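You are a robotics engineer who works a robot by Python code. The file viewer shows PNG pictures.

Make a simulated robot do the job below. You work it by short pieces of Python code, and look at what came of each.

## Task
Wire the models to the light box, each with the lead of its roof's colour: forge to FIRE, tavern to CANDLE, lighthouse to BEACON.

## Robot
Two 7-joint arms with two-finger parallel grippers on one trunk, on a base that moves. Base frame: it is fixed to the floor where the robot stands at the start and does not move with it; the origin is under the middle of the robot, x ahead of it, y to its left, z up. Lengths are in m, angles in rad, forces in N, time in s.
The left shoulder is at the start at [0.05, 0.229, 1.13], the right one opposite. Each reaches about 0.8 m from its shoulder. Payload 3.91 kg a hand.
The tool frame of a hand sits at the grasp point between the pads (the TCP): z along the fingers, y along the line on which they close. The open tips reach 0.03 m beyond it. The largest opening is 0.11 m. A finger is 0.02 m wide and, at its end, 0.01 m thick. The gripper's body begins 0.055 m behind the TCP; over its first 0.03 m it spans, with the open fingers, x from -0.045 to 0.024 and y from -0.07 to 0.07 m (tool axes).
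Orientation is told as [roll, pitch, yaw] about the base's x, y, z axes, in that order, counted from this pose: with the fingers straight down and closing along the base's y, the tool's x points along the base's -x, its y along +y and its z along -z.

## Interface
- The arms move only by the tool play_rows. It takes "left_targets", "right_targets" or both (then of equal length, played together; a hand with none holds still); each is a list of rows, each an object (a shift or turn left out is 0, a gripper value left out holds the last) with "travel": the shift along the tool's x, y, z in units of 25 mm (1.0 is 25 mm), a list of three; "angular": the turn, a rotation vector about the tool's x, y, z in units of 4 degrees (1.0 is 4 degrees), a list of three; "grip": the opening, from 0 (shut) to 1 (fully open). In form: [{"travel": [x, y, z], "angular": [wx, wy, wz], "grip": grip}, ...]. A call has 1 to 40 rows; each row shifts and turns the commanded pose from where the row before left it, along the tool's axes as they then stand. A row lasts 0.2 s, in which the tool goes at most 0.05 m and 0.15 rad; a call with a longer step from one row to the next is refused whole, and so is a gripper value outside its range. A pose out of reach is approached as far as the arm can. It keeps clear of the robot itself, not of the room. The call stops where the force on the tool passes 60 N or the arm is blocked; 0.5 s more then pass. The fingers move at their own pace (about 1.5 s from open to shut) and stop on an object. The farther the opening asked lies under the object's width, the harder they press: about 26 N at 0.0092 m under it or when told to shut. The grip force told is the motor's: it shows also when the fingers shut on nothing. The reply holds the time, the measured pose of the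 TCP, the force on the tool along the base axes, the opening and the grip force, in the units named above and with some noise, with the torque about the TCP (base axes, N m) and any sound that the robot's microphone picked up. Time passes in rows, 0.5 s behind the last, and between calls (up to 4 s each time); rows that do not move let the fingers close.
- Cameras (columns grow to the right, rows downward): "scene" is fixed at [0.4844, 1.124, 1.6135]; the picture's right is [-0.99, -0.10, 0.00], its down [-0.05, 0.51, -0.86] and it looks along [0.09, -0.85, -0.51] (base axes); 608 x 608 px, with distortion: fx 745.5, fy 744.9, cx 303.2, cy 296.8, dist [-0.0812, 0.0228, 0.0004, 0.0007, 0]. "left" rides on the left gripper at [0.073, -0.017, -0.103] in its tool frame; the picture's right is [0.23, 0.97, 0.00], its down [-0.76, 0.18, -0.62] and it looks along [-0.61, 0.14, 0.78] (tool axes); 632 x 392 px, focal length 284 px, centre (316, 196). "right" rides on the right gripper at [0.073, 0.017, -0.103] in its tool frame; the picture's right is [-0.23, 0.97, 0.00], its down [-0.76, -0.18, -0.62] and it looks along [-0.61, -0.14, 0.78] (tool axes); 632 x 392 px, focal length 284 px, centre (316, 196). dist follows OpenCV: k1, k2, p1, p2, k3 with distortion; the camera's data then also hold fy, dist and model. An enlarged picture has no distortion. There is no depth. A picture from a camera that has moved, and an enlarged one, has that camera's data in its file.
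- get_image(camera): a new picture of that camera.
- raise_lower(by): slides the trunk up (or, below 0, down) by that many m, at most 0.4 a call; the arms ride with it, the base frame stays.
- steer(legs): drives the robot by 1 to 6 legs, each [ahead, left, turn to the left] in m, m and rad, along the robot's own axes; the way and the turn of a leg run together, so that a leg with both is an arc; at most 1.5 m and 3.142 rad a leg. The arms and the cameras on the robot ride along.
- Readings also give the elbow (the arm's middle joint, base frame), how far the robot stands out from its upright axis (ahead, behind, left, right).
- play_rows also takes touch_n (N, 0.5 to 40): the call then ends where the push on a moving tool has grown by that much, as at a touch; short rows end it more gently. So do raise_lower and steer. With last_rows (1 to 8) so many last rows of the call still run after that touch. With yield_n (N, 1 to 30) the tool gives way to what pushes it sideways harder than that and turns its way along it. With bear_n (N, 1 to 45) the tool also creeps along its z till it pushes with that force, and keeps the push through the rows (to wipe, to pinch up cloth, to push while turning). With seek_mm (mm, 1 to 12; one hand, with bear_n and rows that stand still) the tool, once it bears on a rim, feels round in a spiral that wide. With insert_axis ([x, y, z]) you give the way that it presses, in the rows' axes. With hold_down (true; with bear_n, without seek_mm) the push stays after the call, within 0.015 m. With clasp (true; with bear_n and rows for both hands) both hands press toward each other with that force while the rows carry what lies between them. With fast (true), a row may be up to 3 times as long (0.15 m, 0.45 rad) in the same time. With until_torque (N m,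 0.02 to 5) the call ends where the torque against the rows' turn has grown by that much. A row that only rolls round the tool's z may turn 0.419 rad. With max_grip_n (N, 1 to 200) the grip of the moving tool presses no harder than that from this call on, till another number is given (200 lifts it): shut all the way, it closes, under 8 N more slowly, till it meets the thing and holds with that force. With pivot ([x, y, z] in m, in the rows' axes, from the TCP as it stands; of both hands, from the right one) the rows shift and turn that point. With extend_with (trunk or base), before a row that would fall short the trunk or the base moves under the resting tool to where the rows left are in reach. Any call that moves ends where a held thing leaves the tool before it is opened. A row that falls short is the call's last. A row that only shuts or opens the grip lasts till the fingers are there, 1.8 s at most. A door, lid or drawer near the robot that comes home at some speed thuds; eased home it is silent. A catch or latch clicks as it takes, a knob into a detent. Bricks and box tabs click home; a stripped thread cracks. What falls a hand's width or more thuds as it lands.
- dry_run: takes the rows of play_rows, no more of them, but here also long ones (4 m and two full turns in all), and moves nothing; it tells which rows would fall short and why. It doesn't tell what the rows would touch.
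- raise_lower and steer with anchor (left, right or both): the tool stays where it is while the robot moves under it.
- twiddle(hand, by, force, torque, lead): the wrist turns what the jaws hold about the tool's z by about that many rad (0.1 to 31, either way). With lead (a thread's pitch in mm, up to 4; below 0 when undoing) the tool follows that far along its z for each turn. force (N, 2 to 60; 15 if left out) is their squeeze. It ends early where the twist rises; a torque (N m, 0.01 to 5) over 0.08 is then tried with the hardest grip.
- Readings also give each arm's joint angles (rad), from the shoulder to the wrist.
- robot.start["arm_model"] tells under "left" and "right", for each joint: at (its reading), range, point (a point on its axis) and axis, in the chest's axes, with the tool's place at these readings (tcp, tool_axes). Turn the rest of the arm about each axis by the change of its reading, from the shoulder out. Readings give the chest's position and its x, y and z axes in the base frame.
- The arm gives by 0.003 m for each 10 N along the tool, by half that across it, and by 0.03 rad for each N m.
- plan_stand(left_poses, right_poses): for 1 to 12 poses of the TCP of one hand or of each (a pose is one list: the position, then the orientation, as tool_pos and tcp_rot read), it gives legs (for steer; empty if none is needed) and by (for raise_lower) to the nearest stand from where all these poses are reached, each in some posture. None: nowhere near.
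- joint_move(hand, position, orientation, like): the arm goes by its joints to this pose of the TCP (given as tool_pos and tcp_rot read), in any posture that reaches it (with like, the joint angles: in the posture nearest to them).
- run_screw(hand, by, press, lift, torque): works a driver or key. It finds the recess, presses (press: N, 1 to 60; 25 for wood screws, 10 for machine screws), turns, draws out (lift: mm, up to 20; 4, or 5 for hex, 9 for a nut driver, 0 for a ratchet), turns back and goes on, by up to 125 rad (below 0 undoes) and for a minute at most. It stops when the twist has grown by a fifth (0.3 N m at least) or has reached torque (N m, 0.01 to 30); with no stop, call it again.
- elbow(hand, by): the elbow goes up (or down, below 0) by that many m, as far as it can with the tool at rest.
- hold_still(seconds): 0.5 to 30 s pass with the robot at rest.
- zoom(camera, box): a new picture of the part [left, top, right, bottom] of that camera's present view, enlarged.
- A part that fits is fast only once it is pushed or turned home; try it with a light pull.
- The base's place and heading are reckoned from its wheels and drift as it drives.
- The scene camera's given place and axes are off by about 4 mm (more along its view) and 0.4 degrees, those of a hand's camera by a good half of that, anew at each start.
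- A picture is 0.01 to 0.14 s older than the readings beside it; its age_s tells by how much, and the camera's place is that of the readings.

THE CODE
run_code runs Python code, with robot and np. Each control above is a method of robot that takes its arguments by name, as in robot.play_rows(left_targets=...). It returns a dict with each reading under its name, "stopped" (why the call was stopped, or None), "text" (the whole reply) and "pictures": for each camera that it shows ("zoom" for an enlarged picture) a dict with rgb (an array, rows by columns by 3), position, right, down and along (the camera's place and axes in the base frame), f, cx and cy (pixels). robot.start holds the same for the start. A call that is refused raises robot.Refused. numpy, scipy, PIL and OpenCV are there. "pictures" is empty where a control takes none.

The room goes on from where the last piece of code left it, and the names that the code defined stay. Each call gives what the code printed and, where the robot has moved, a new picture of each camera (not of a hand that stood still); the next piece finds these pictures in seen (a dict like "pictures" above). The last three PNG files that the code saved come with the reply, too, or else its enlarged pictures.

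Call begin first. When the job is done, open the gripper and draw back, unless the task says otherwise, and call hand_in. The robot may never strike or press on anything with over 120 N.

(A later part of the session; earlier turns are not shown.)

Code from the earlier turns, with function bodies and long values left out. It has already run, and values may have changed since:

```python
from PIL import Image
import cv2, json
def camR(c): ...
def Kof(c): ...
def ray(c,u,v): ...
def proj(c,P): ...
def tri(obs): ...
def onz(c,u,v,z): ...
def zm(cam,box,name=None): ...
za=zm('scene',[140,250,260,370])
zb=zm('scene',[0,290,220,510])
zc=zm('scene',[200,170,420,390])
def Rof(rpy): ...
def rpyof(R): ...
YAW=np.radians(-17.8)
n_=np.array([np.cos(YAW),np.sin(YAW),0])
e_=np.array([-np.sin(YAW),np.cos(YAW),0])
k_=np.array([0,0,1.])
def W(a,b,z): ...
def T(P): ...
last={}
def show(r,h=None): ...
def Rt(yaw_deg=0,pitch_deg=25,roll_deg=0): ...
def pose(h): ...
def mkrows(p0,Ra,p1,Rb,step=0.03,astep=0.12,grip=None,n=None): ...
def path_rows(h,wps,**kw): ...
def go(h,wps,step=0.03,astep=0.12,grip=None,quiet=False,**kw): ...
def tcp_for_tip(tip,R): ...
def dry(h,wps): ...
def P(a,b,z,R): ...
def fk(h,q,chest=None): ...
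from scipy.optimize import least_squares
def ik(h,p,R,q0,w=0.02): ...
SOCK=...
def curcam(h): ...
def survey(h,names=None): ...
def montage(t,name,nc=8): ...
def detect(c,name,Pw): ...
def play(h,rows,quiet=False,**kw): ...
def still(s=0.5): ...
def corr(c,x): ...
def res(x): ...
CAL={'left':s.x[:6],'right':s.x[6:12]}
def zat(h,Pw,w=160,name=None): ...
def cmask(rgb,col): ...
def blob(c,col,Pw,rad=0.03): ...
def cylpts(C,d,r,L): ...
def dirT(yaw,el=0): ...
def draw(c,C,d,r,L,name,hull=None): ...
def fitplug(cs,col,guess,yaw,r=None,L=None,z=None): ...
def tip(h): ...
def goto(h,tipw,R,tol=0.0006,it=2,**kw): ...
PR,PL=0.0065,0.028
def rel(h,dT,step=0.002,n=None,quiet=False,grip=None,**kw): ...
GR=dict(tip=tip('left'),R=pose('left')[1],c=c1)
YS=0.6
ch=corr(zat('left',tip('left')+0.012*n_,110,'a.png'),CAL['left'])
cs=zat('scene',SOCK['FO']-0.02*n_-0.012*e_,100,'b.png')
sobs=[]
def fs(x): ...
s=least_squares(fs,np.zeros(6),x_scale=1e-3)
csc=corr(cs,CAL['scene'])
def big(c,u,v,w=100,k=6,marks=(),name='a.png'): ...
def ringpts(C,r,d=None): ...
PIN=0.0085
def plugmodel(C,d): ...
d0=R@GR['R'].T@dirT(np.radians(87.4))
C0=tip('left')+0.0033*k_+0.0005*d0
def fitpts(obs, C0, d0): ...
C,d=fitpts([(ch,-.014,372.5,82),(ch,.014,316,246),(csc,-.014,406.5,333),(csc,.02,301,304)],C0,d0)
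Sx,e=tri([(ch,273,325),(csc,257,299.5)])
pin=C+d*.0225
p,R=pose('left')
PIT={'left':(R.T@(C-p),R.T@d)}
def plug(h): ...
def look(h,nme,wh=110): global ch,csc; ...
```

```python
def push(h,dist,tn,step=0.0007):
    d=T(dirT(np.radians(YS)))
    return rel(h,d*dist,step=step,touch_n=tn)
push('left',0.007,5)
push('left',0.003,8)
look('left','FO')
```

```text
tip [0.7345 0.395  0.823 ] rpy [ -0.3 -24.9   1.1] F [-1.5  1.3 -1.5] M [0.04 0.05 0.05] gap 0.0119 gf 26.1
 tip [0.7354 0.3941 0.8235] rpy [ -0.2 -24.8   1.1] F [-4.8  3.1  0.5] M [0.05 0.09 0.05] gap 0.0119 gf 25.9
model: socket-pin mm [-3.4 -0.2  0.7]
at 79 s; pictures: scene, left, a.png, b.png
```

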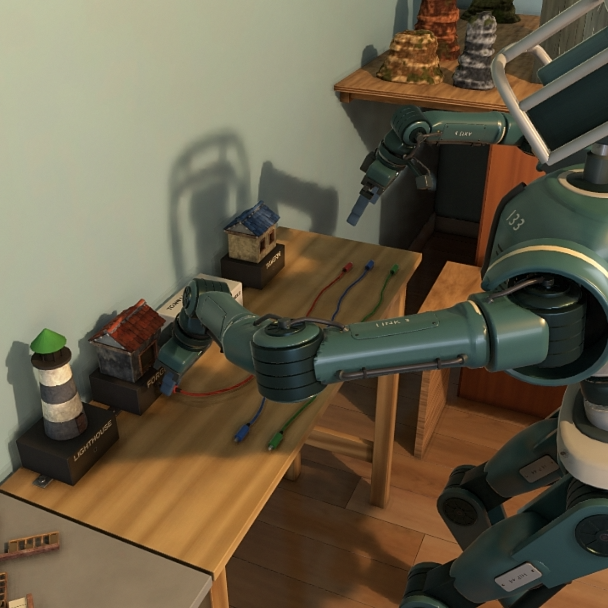

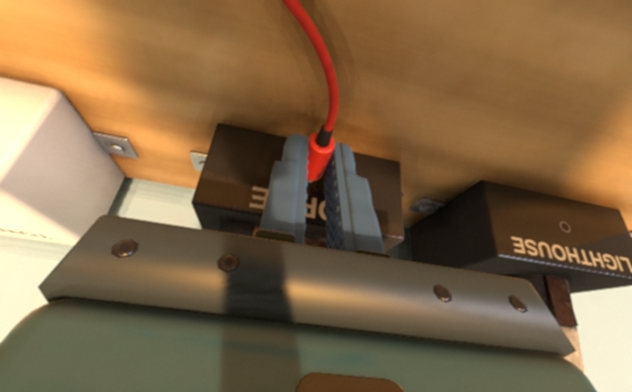

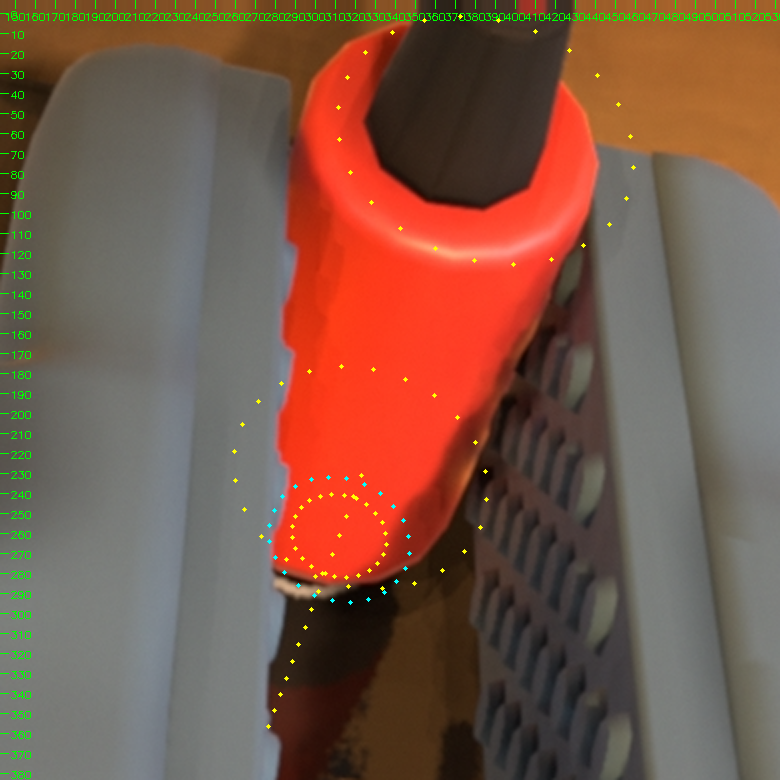

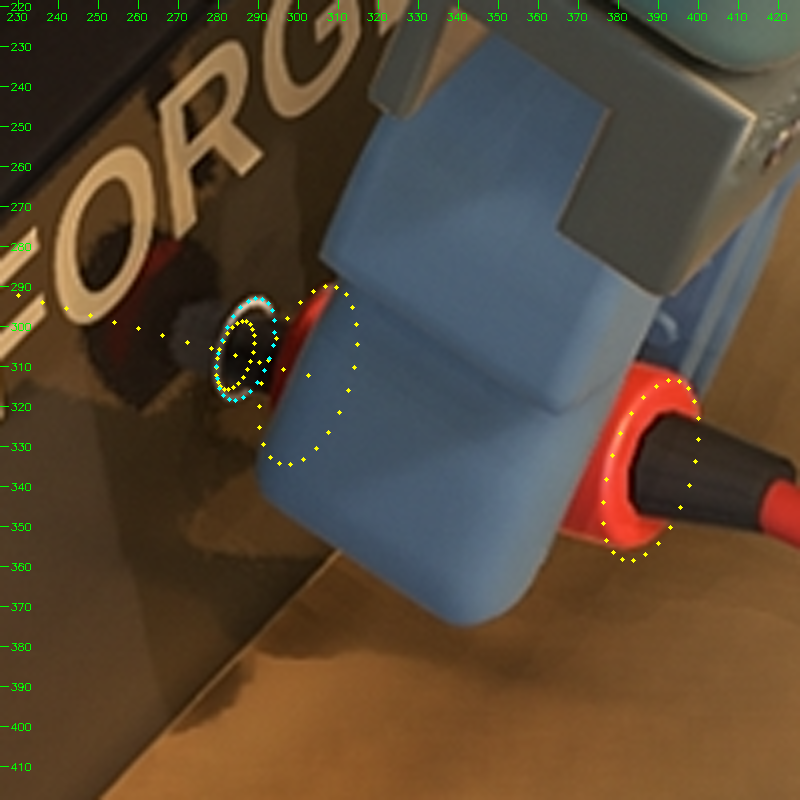

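```python
rel('left',[0,0.0006,0],n=3)
push('left',0.003,8)
push('left',0.003,8)
look('left','FO')
```

```text
tip [0.7354 0.3942 0.8235] rpy [ -0.2 -24.8   1.1] F [-4.3 -0.6  0. ] M [-0.01  0.11 -0.02] gap 0.0119 gf 25.6
 tip [0.7382 0.3938 0.8247] rpy [ -0.2 -24.5   0.8] F [-8.1  0.2  1.3] M [-0.01  0.2  -0.06] gap 0.0119 gf 25.6
 tip [0.7403 0.3935 0.8231] rpy [ -0.2 -24.6   1. ] F [-7.6  1.2  1.2] M [0.05 0.18 0.  ] gap 0.0119 gf 26.5
model: socket-pin mm [-8.3  0.5  1.1]
at 82 s; pictures: scene, left, a.png, b.png
```

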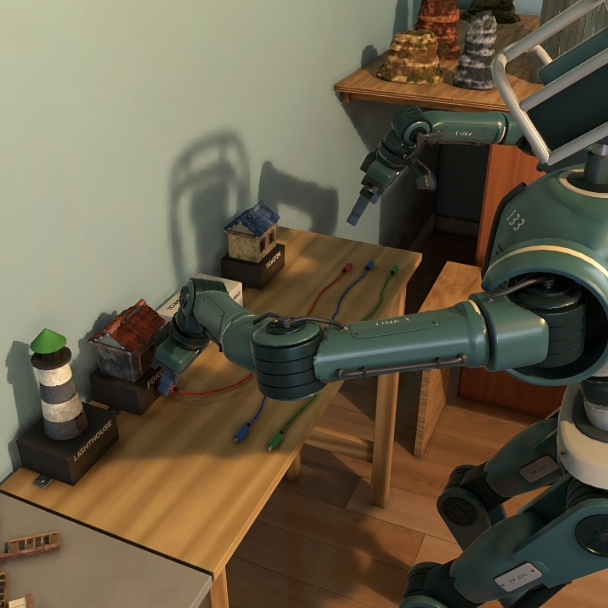

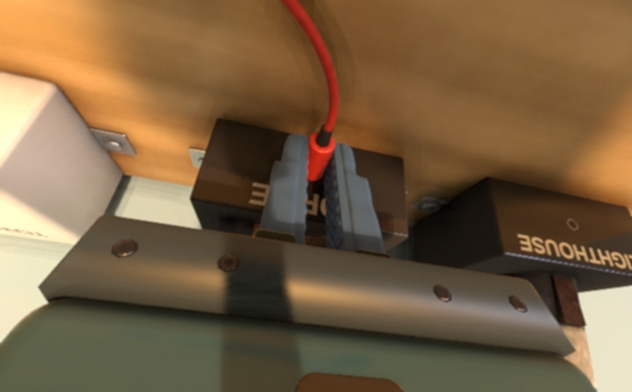

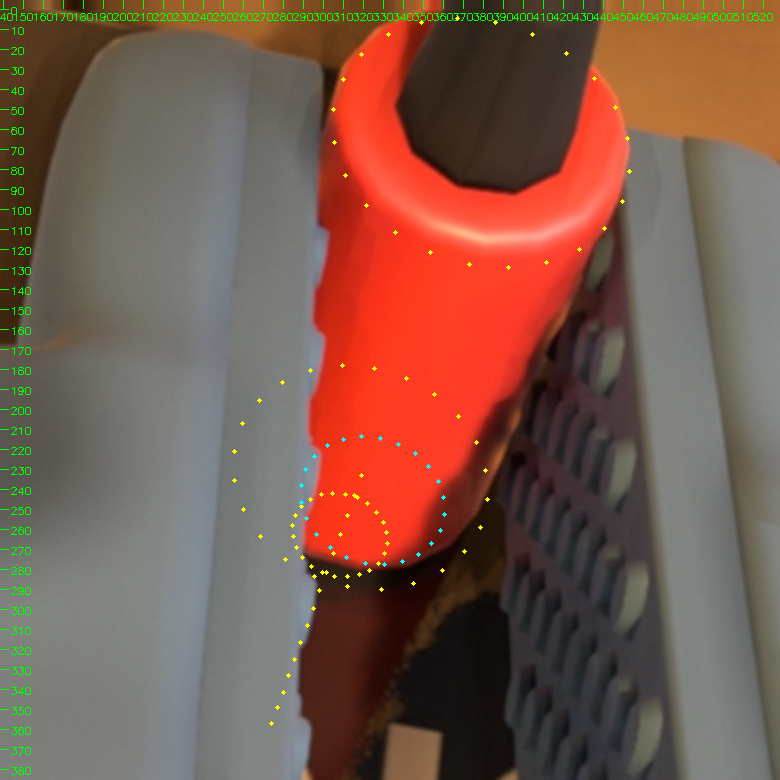

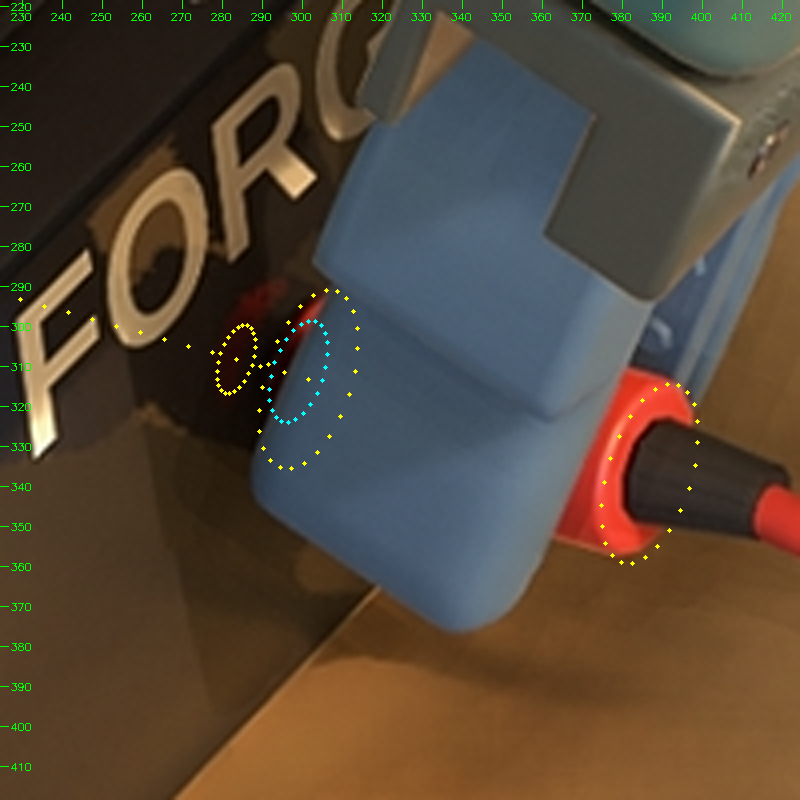

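```python
push('left',0.002,8,step=0.0005)
push('left',0.0015,6,step=0.0005)
r=still(); print(T(r['left_wrist_force']))
look('left','FO')
```

```text
text: ['heard: snap']
 tip [0.7431 0.3943 0.8234] rpy [ -0.2 -24.5   1. ] F [-8.1  1.7  1.2] M [0.01 0.17 0.02] gap 0.0119 gf 25.6
t 85.1 stopped: stopped in row 4 (left hand): the force on the tool changed by as much as was asked; the commanded pose now lies on the row's line, as far along as the tool got
  left T [0.7307 0.394  0.8507] rpy [  0.1 -24.5 -17. ] F(T) [-2.7  1.3  0.5] gap 0.0119 gf 26.2 q [1.449, 0.557, -1.726, 1.278, -1.943, 1.033, -2.271] elb [0.42  0.572 1.093]
  text: ["stopped in row 4 (left hand): the force on the tool changed by as much as was asked; the commanded pose now lies on the row's line, as far along as the tool got"]
 tip [0.7432 0.3943 0.8234] rpy [  0.1 -24.5   0.8] F [-2.7  1.3  0.5] M [0.06 0.07 0.01] gap 0.0119 gf 26.2
[-2.887  -0.8219 -1.2   ]
model: socket-pin mm [-11.2  -0.2   0.8]
at 86 s; pictures: scene, a.png, b.png
```

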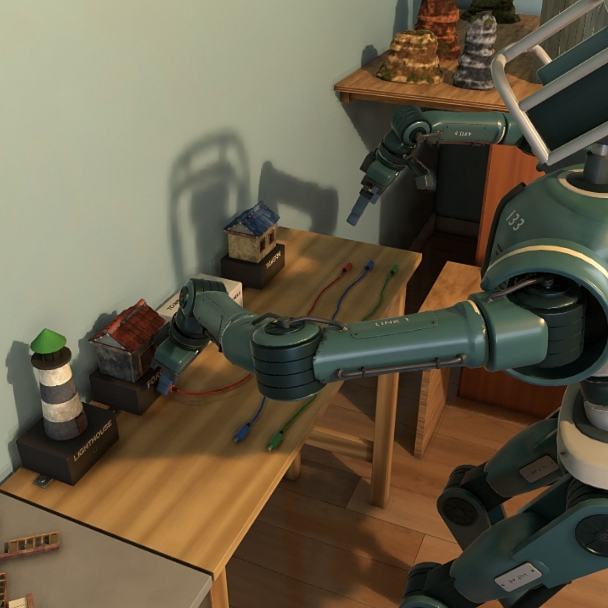

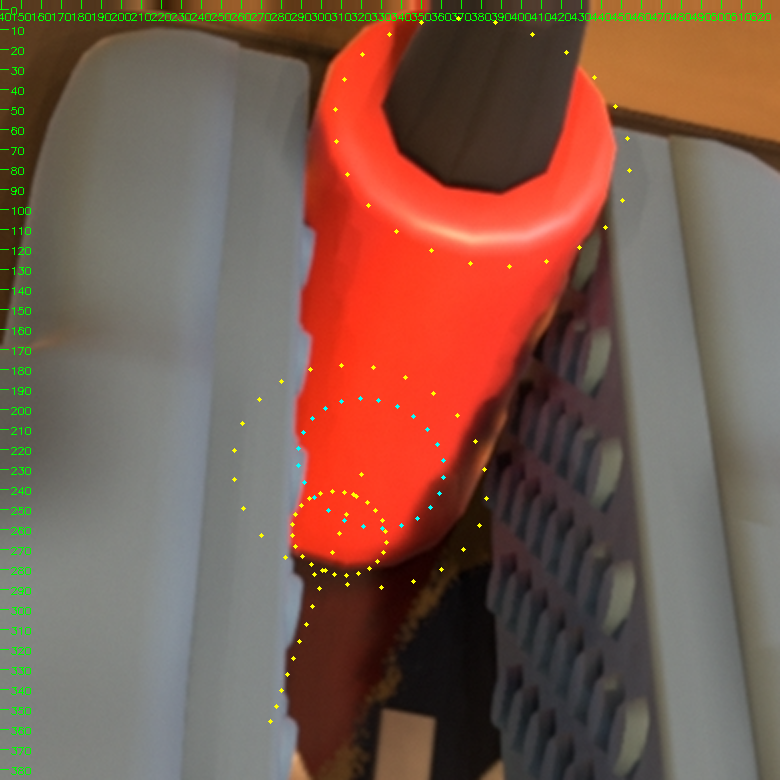

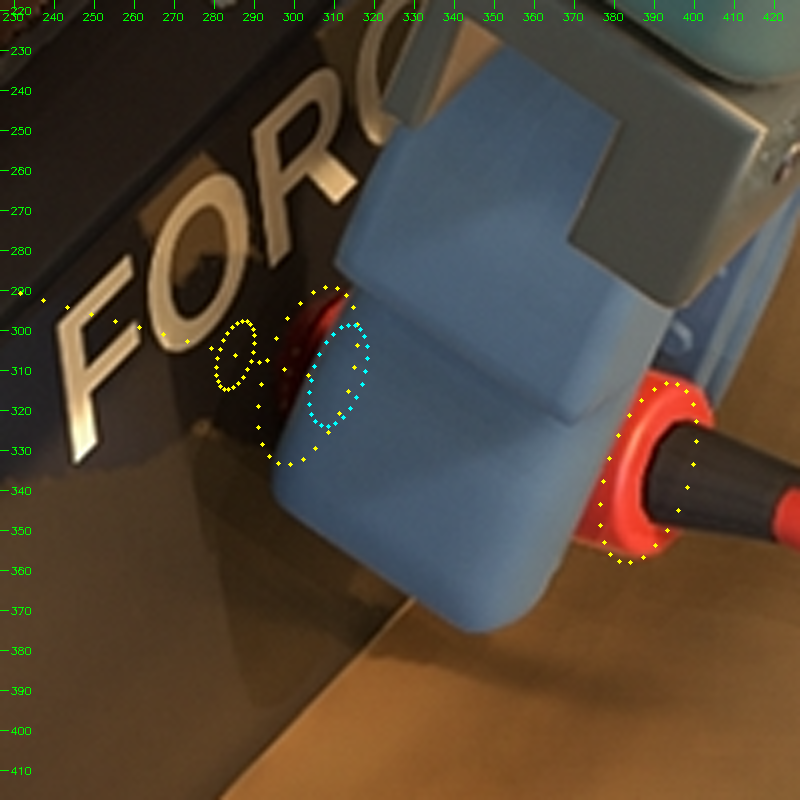

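```python
rel('left',[-0.0014,0,0],n=4)
r=still(); print('pull',T(r['left_wrist_force']))
rel('left',[0.0012,0,0],n=3)
rel('left',[0,0,0],n=1,grip=0.25)
rel('left',[-0.01,0,0.04],step=0.006)
r=go('left',[P(.66,.40,.90,Rt(0))],step=0.02)
still()
c=zat('scene',SOCK['FO']-0.02*n_-0.012*e_,100,'b.png')
c=zat('left',SOCK['FO']-0.02*n_,110,'a.png')
```

```text
tip [0.7432 0.3943 0.8232] rpy [ -0.2 -25.2   0.9] F [-0.3  0.1 -1.4] M [-0.01  0.04 -0.04] gap 0.0119 gf 26.5
pull [-0.5948  0.5442 -1.3   ]
 tip [0.7432 0.3943 0.8232] rpy [ -0.2 -25.2   0.9] F [-2.  -0.7  0.3] M [0.03 0.06 0.  ] gap 0.0119 gf 26.3
 tip [0.744  0.3943 0.8241] rpy [ -0.2 -25.2   0.9] F [-0.6 -1.1  0.7] M [-0.01  0.01  0.  ] gap 0.0277 gf 0.1
 tip [0.7329 0.3933 0.863 ] rpy [ -0.3 -25.2   0.9] F [-0.1  0.7  0.1] M [-0.02 -0.03  0.04] gap 0.0277 gf 0.1
t 91.7 stopped: None
  left T [0.6485 0.4009 0.9281] rpy [  0.4 -25.2 -17.9] F(T) [-0.1 -0.9 -0.2] gap 0.0277 gf 0.0 q [1.59, 0.799, -1.696, 1.761, -1.96, 1.22, -2.1] elb [0.377 0.633 1.134]
at 92 s; pictures: scene, left, b.png, a.png
```

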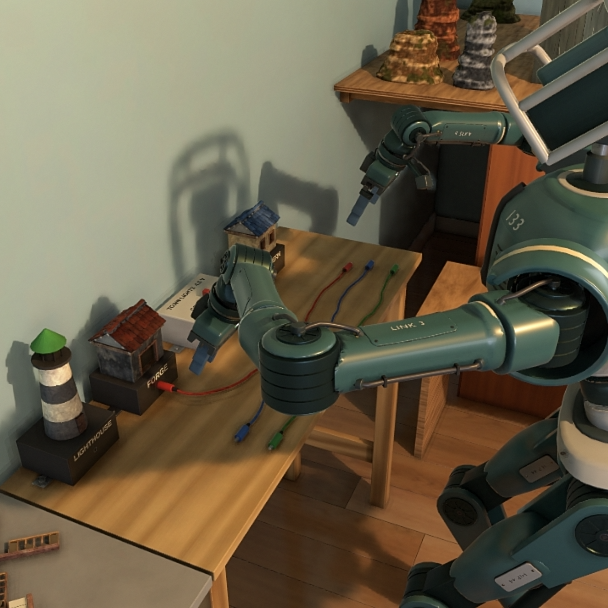

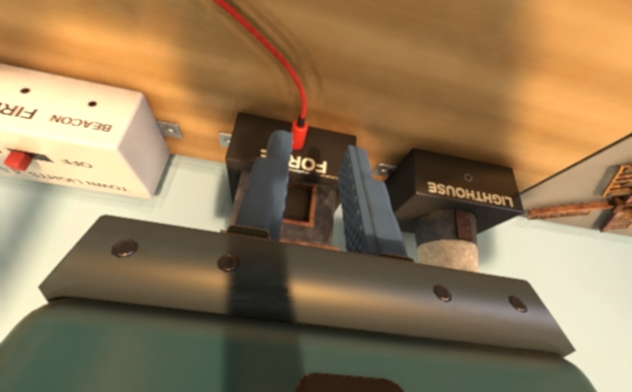

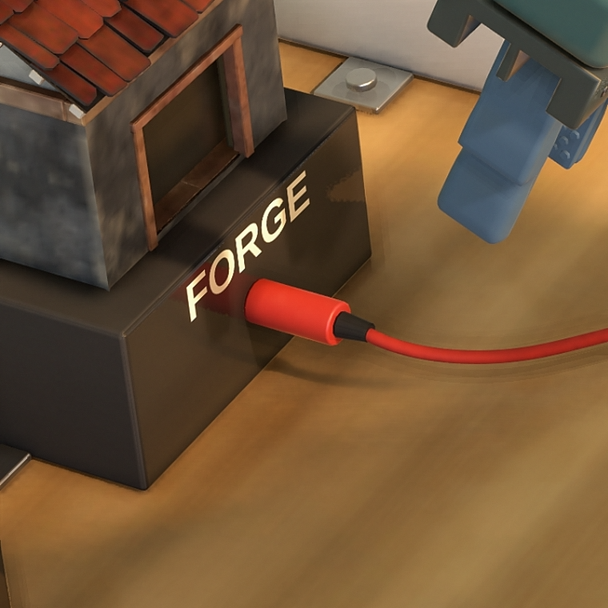

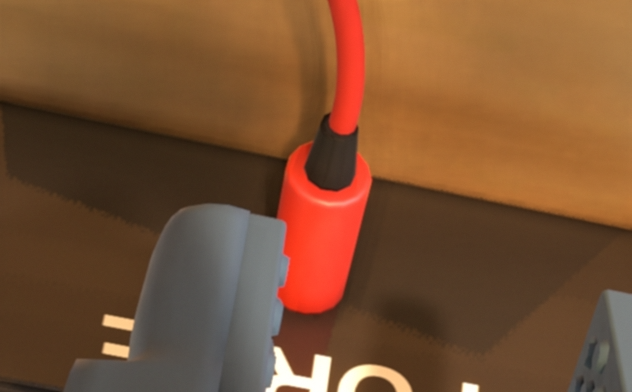

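```python
PARKL=P(.42,.46,.93,Rt(0,10))
r=go('left',[P(.55,.44,.95,Rt(0,20)),PARKL])
r=go('right',[P(.60,-.14,.94,Rt(-45)),P(.62,-.15,.89,Rt(-90)),P(.62,-.145,.85,Rt(-90))],grip=0.3)
still()
def findplug(h,col,g,yaw,w=160):
    c=corr(zat(h,g,w),CAL[h])
    C,d,rr,LL,hs,yw=fitplug([c],col,g,yaw,z=.8075,r=.0067,L=.0275); draw(c,C,d,rr,LL,'a.png',hs[0]); return C,yw
C,yw=findplug('right','red',W(.62,-.155,.8075),-90)
c=corr(zat('scene',W(.62,-.165,.83),120,'b.png'),CAL['scene'])
```

```text
t 94.7 stopped: None
  left T [0.4146 0.4609 0.9612] rpy [ -0.3  -9.8 -17.6] F(T) [-0.5  0.5  1. ] gap 0.0277 gf 0.0 q [1.709, 1.356, -1.656, 2.484, -1.667, 1.499, -2.014] elb [0.23  0.721 1.145]
t 98.3 stopped: None
  right T [ 0.619  -0.1315  0.8777] rpy [  -0.3  -25.4 -107.6] F(T) [-0.1 -1.  -0.9] gap 0.0329 gf 0.1 q [1.347, 0.77, -1.515, 1.491, -2.053, 1.758, -0.855] elb [ 0.384 -0.236  1.086]
plug [ 0.621  -0.1457  0.8075] yaw -95.7 r,L 0.0067 0.0275 rms mm 6.33
at 99 s; pictures: scene, right, left, a.png, b.png
```

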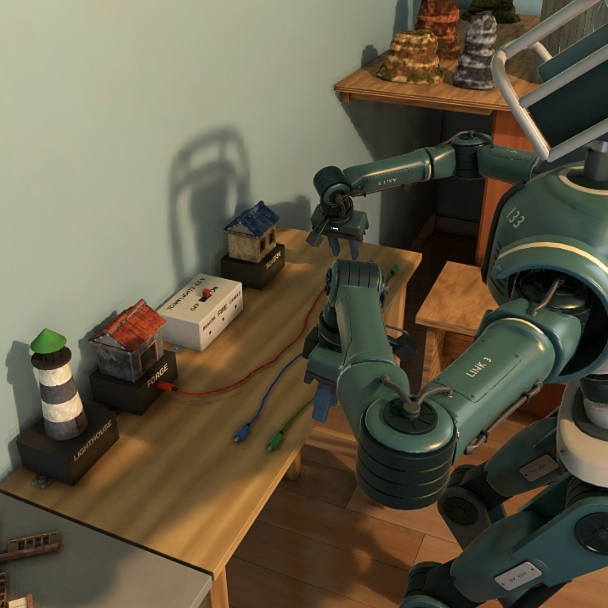

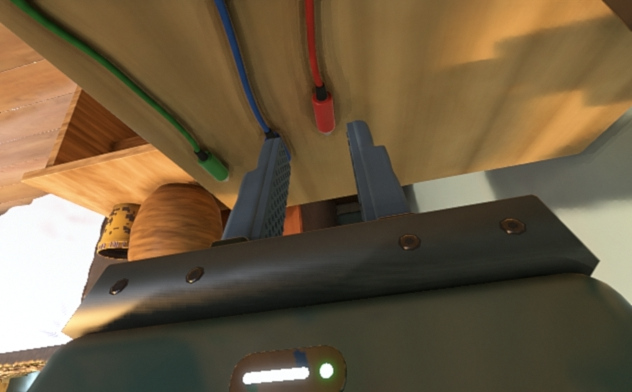

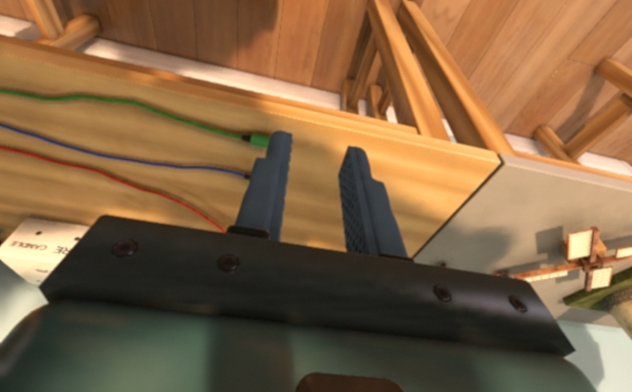

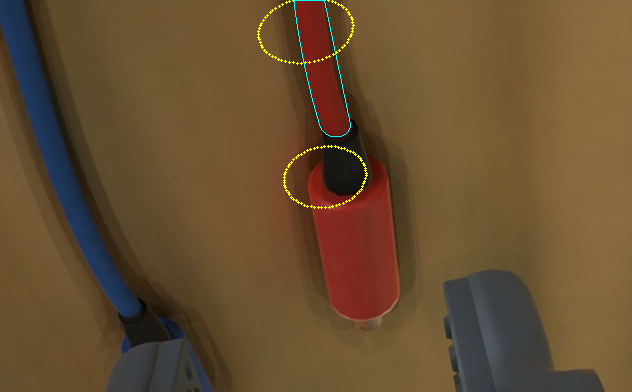

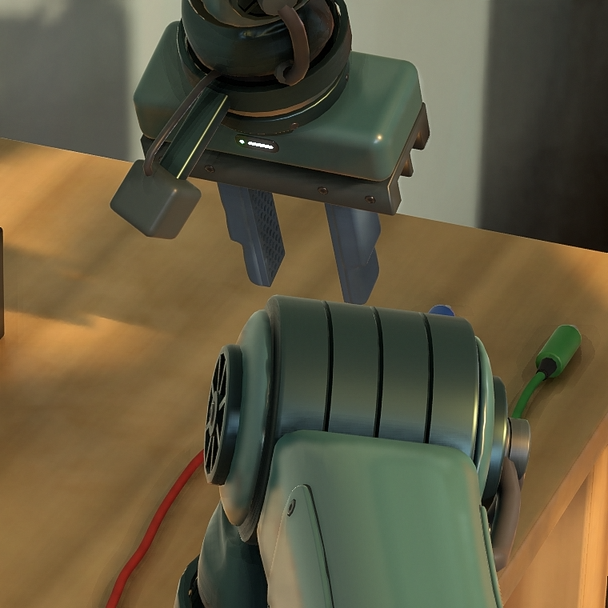

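```python
def blob(c,col,Pw,rad=0.03):
    m=cmask(c['rgb'],col).astype(np.uint8); s=c['f']/((Pw-c['position'])@c['along'])
    m=cv2.morphologyEx(m,cv2.MORPH_OPEN,np.ones((5,5),np.uint8))
    nlab,lab,st,cen=cv2.connectedComponentsWithStats(m)
    dt=cv2.distanceTransform(np.pad(m,1),cv2.DIST_L2,5)[1:-1,1:-1]; i=lab.flat[dt.argmax()]
    ys,xs=np.nonzero(lab==i); return cv2.convexHull(np.c_[xs,ys].astype(np.float32))[:,0]
PARKL=P(.43,.62,.92,Rt(35,10))
r=go('left',[PARKL])
C,yw=findplug('right','red',W(.62,-.165,.8075),-90)
c=corr(zat('scene',W(.62,-.165,.83),120,'b.png'),CAL['scene'])
fitplug([c],'red',C,-90,z=.8075);
```

```text
t 100.4 stopped: None
  left T [0.4257 0.6152 0.9498] rpy [-0.1 -9.8 17.2] F(T) [-0.6 -0.3 -0.5] gap 0.0277 gf 0.1 q [1.597, 1.693, -1.562, 2.232, -1.709, 1.527, -1.995] elb [0.128 0.731 1.128]
plug [ 0.6218 -0.1753  0.8075] yaw -93.6 r,L 0.0067 0.0275 rms mm 0.39
plug [ 0.6276 -0.1747  0.8075] yaw -88.2 r,L 0.0065 0.026 rms mm 0.6
at 100 s; pictures: scene, left, a.png, b.png
```

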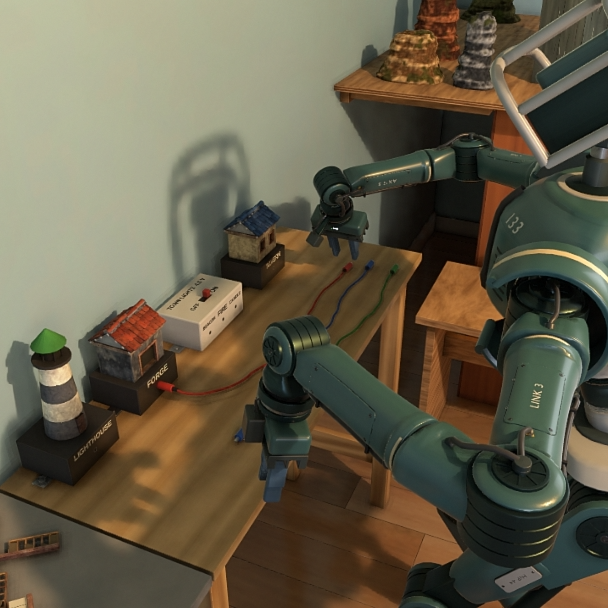

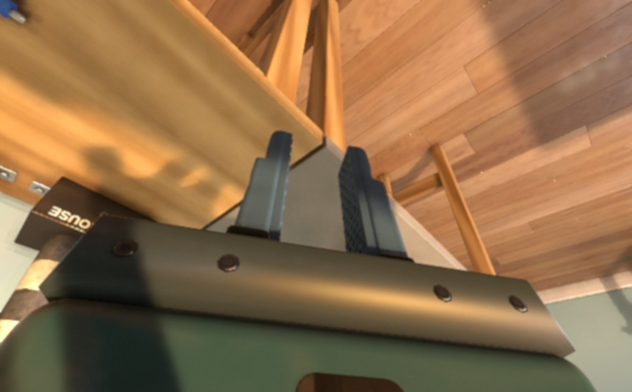

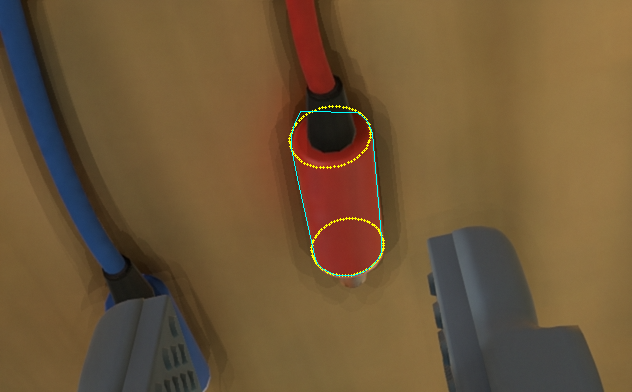

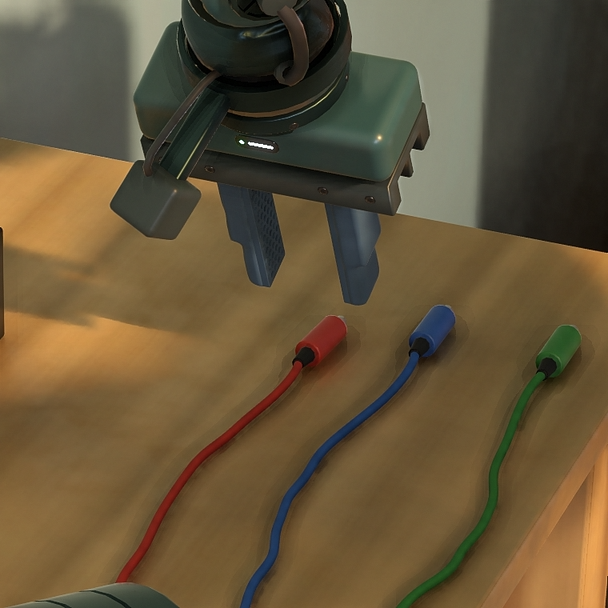

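```python
def totip(h,tipw,R,**kw):
    r=go(h,[(tcp_for_tip(tipw,R),R)],quiet=True,**kw)
    print(' tip',T(tip(h)),'rpy',(np.degrees(last[h+'_tcp_rot'])-[0,0,np.degrees(YAW)]).round(1),'F',T(last[h+'_wrist_force']).round(1),'gap',last[h+'_finger_gap']); return r
totip('right',W(.623,-.174,.822),Rt(-92),step=0.01)
still()
C,yw=findplug('right','red',W(.622,-.175,.8075),-92)
print('plug-tip mm',(T(C-tip('right'))*1000).round(1))
c=corr(zat('scene',W(.62,-.18,.82),100,'b.png'),CAL['scene'])
```

```text
tip [ 0.6238 -0.1763  0.8237] rpy [  0.1 -24.9 -91.9] F [-0.4  0.1 -0.3] gap 0.0329
plug [ 0.6206 -0.1734  0.8075] yaw -93.3 r,L 0.0067 0.0275 rms mm 0.77
plug-tip mm [ -1.8   1.3 -14.3]
at 102 s; pictures: scene, right, a.png, b.png
```

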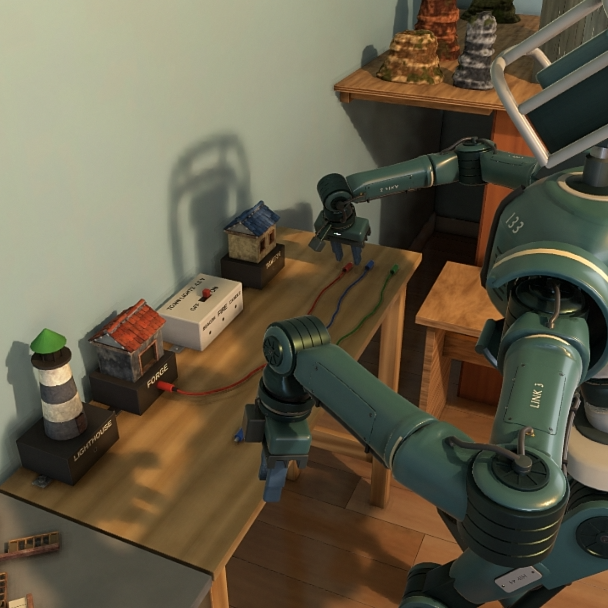

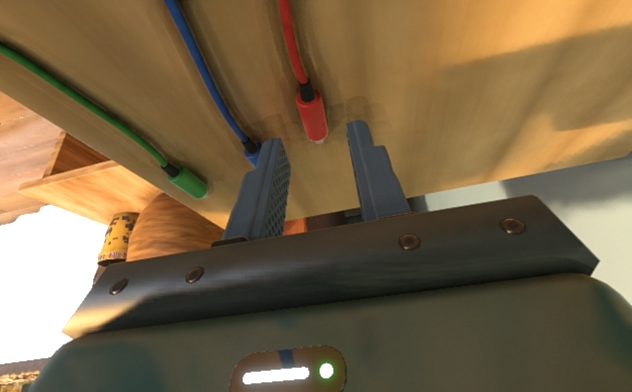

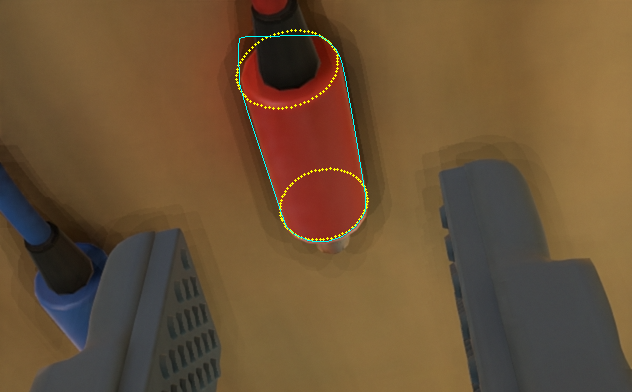

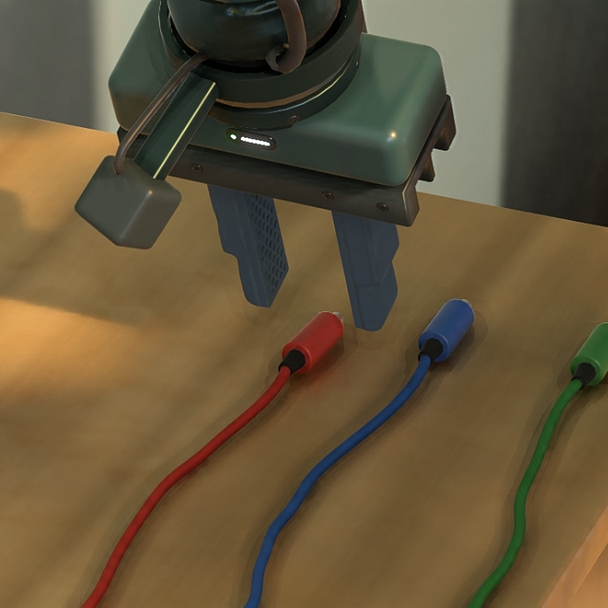

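```python
rel('right',[-0.0018,0.002,-0.010],step=0.004)
rel('right',[0,0,-0.014],step=0.001,touch_n=2.5)
C,yw=findplug('right','red',W(.622,-.175,.8075),-92,130)
print('plug-tip mm',(T(C-tip('right'))*1000).round(1))
c=corr(zat('scene',W(.62,-.18,.82),100,'b.png'),CAL['scene'])
```

```text
tip [ 0.6211 -0.1729  0.8121] rpy [  0.1 -24.9 -91.9] F [-0.4  0.8 -0.1] M [0.01 0.01 0.02] gap 0.0329 gf 0.0
t 106.1 stopped: stopped in row 12 (right hand): the force on the tool changed by as much as was asked; the commanded pose now lies on the row's line, as far along as the tool got
  right T [ 0.6219 -0.1594  0.8306] rpy [   0.1  -24.9 -109.5] F(T) [-0.8 -0.2 -0.1] gap 0.0329 gf 0.1 q [1.288, 0.791, -1.531, 1.414, -2.08, 1.658, -0.881] elb [ 0.375 -0.242  1.062]
  text: ["stopped in row 12 (right hand): the force on the tool changed by as much as was asked; the commanded pose now lies on the row's line, as far along as the tool got"]
 tip [ 0.6215 -0.1721  0.8034] rpy [  0.1 -24.9 -91.7] F [-0.8 -0.2 -0.1] M [ 0.02 -0.   -0.01] gap 0.0329 gf 0.1
plug [ 0.6209 -0.174   0.8075] yaw -92.7 r,L 0.0067 0.0275 rms mm 1.15
plug-tip mm [-0.6 -1.9  4.1]
at 106 s; pictures: scene, right, a.png, b.png
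```

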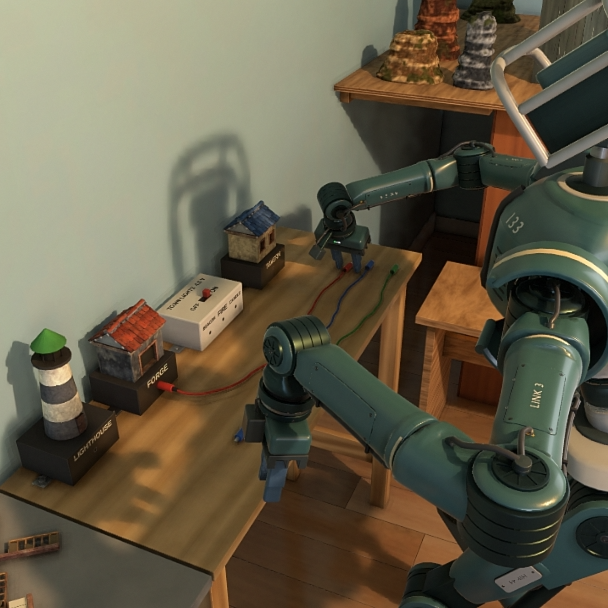

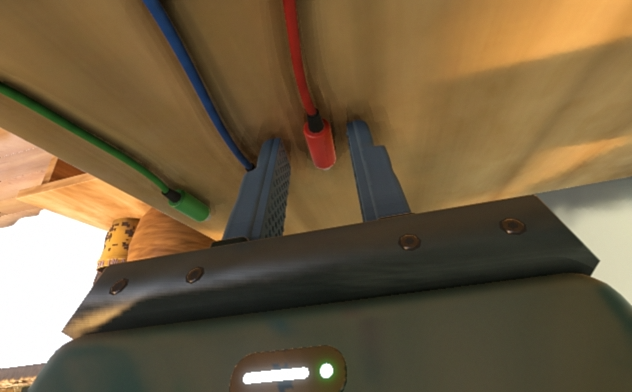

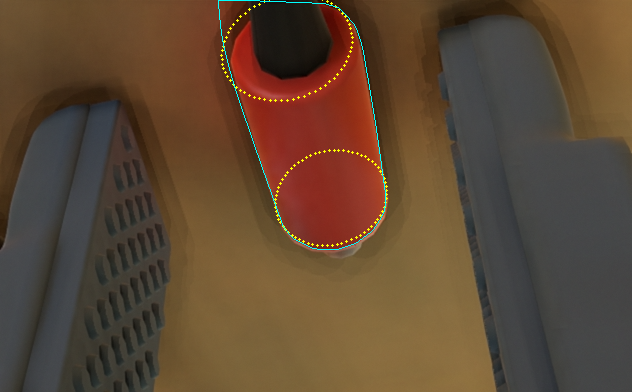

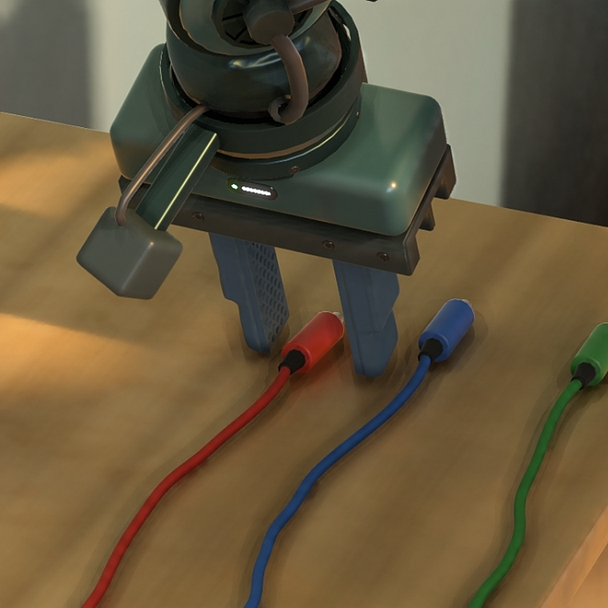

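```python
def grab(h):
    rel(h,[0,0,0.0005],n=2,quiet=True)
    rel(h,[0,0,0],n=1,grip=0.0,quiet=True)
    rel(h,[0,0,0],n=3)
    rel(h,[0,0,0.035],step=0.005)
grab('right')
PIT['right']=(np.array([-0.003,0,0.0256]),np.array([-np.cos(np.radians(25)),0,np.sin(np.radians(25))]))
c=zat('right',tip('right'),130,'a.png')
c=zat('scene',W(.62,-.18,.84),100,'b.png')
```

```text
tip [ 0.6215 -0.1721  0.8035] rpy [  0.  -25.  -92.3] F [-0.4 -1.2  0.2] M [-0.06 -0.01  0.01] gap 0.0116 gf 25.9
 tip [ 0.6219 -0.1725  0.8394] rpy [  0.  -24.9 -92.2] F [-0.4  0.6 -0.5] M [0.01 0.   0.02] gap 0.0116 gf 26.1
at 110 s; pictures: scene, right, a.png, b.png
```

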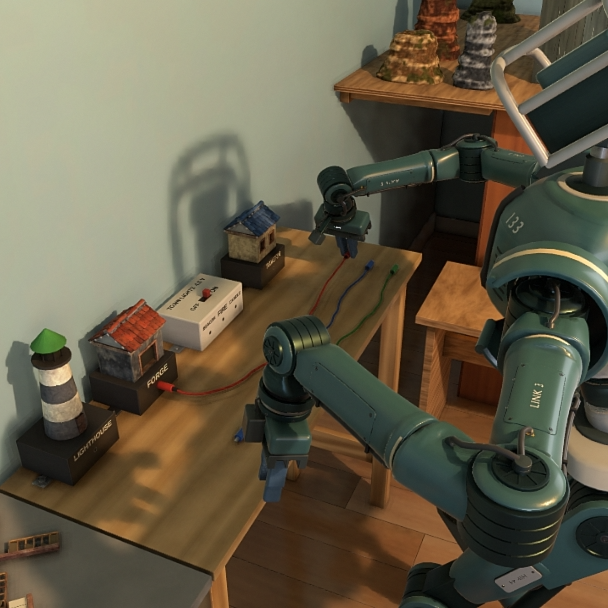

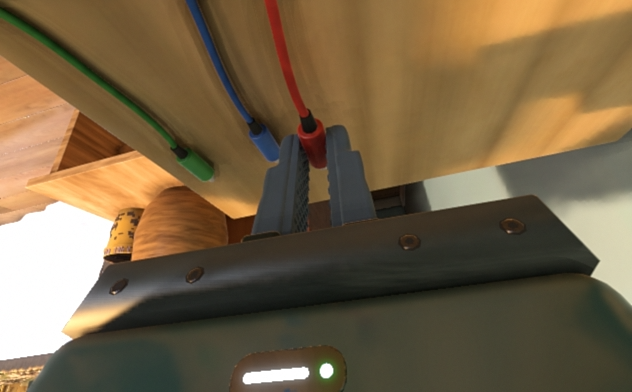

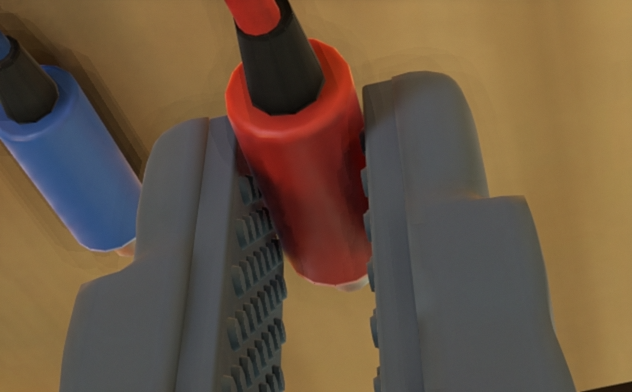

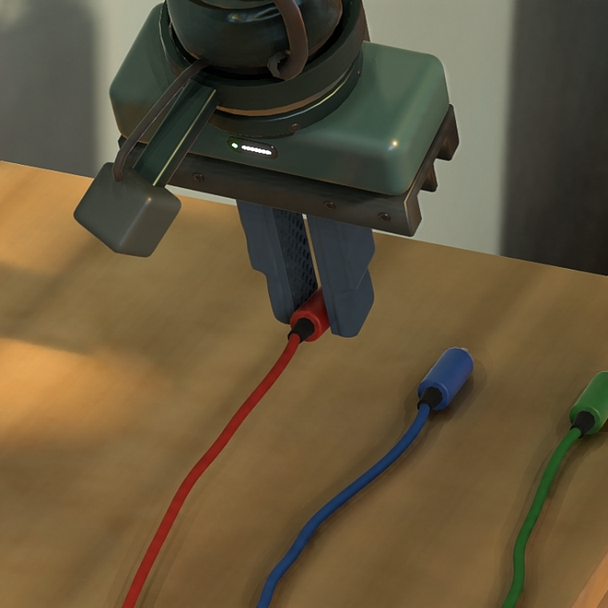

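```python
r=go('right',[P(.63,-.12,.92,Rt(-75)),P(.65,-.02,.96,Rt(-50)),P(.66,.05,.96,Rt(-30))],step=0.012,astep=0.06)
c=zm('scene',[130,230,430,530],'a.png')
```

```text
t 115.3 stopped: None
  right T [0.6457 0.0546 0.9879] rpy [  0.5 -24.9 -47.9] F(T) [ 1.1 -0.2  0.8] gap 0.0116 gf 26.0 q [1.569, 0.51, -1.468, 1.639, -2.002, 1.693, -1.532] elb [ 0.434 -0.167  1.13 ]
at 115 s; pictures: scene, right, a.png
```

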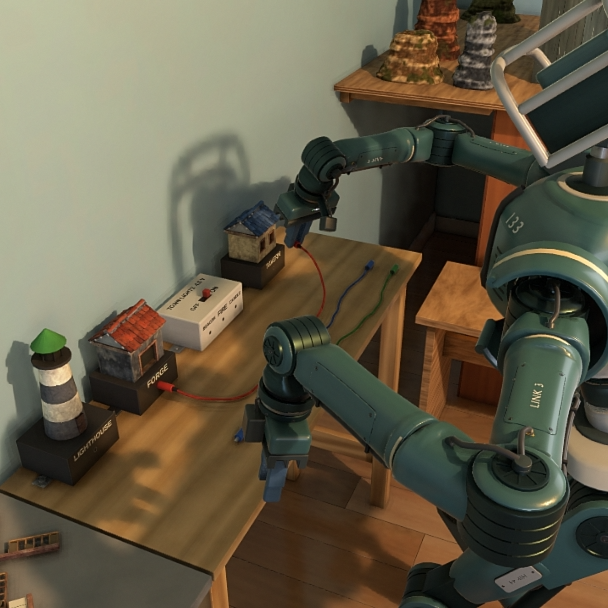

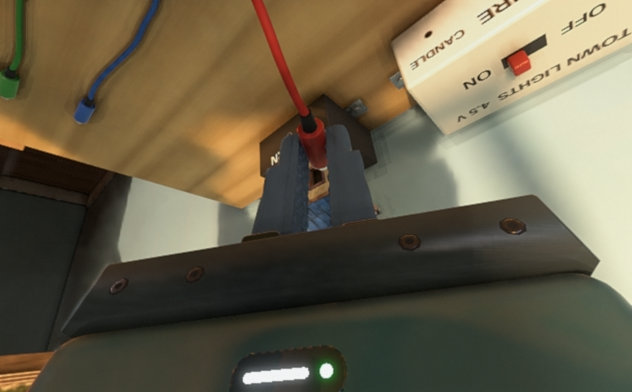

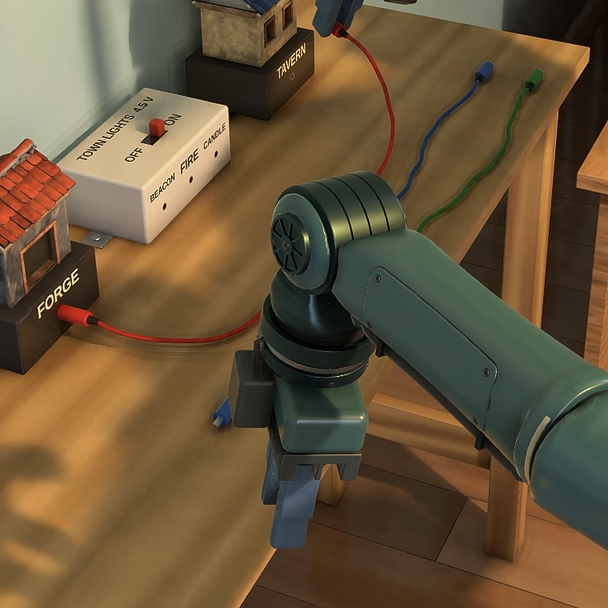

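```python
PARKL=P(.22,.68,.86,Rt(75,10))
dry('left',[PARKL])
r=go('left',[PARKL])
c=zm('scene',[130,230,430,530],'a.png')
```

```text
left 2 every row is in reach
t 118.6 stopped: None
  left T [0.2181 0.6749 0.8887] rpy [ -0.1 -10.3  57. ] F(T) [-0.9 -0.1  0.2] gap 0.0277 gf 0.1 q [1.48, 2.484, -1.775, 2.491, -1.915, 1.312, -1.78] elb [-0.084  0.626  1.143]
at 119 s; pictures: scene, left, a.png
```

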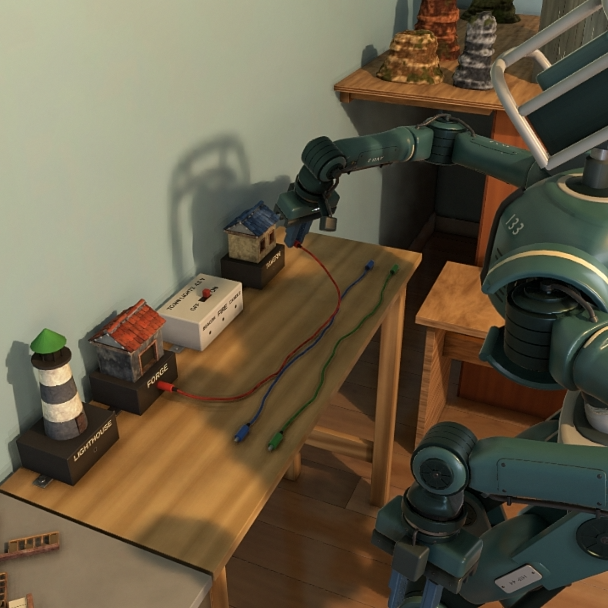

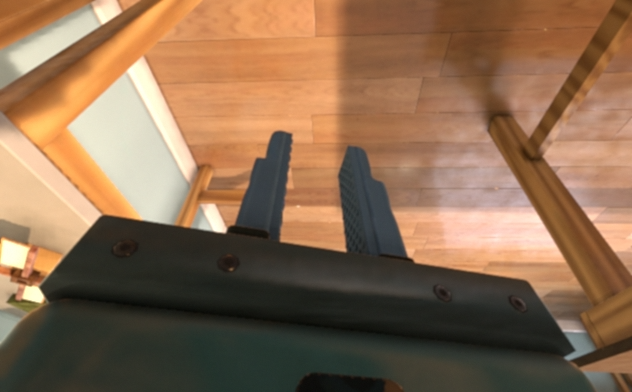

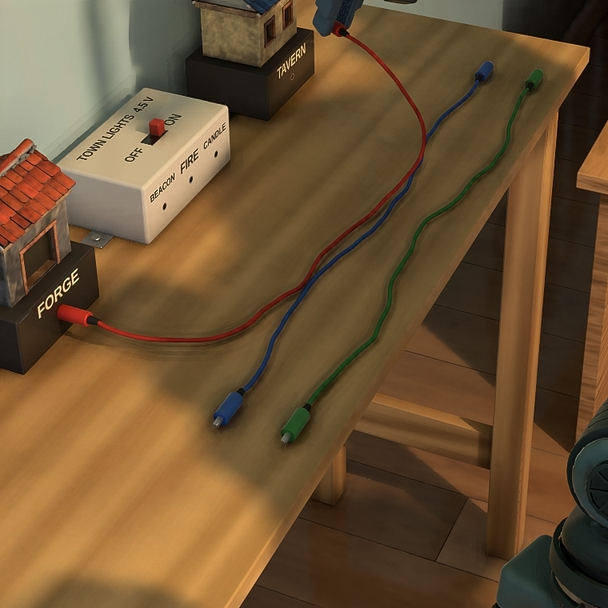

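```python
print(T(onz(seen['left'],500,120,0)))
r=go('right',[P(.69,.12,.98,Rt(-10)),P(.705,.163,.96,Rt(YS)),P(.71,.163,.88,Rt(YS))],step=0.012,astep=0.06)
still(1.0)
c=zm('scene',[130,230,430,530],'a.png')
```

```text
[-0.4337  1.2375  0.    ]
t 122.5 stopped: None
  right T [0.6966 0.1627 0.908 ] rpy [ -0.2 -24.9 -17.1] F(T) [ 0.1 -0.7 -0.2] gap 0.0116 gf 25.9 q [1.466, 0.253, -1.562, 1.318, -2.054, 1.325, -2.025] elb [ 0.456 -0.092  1.095]
at 124 s; pictures: scene, right, a.png
```

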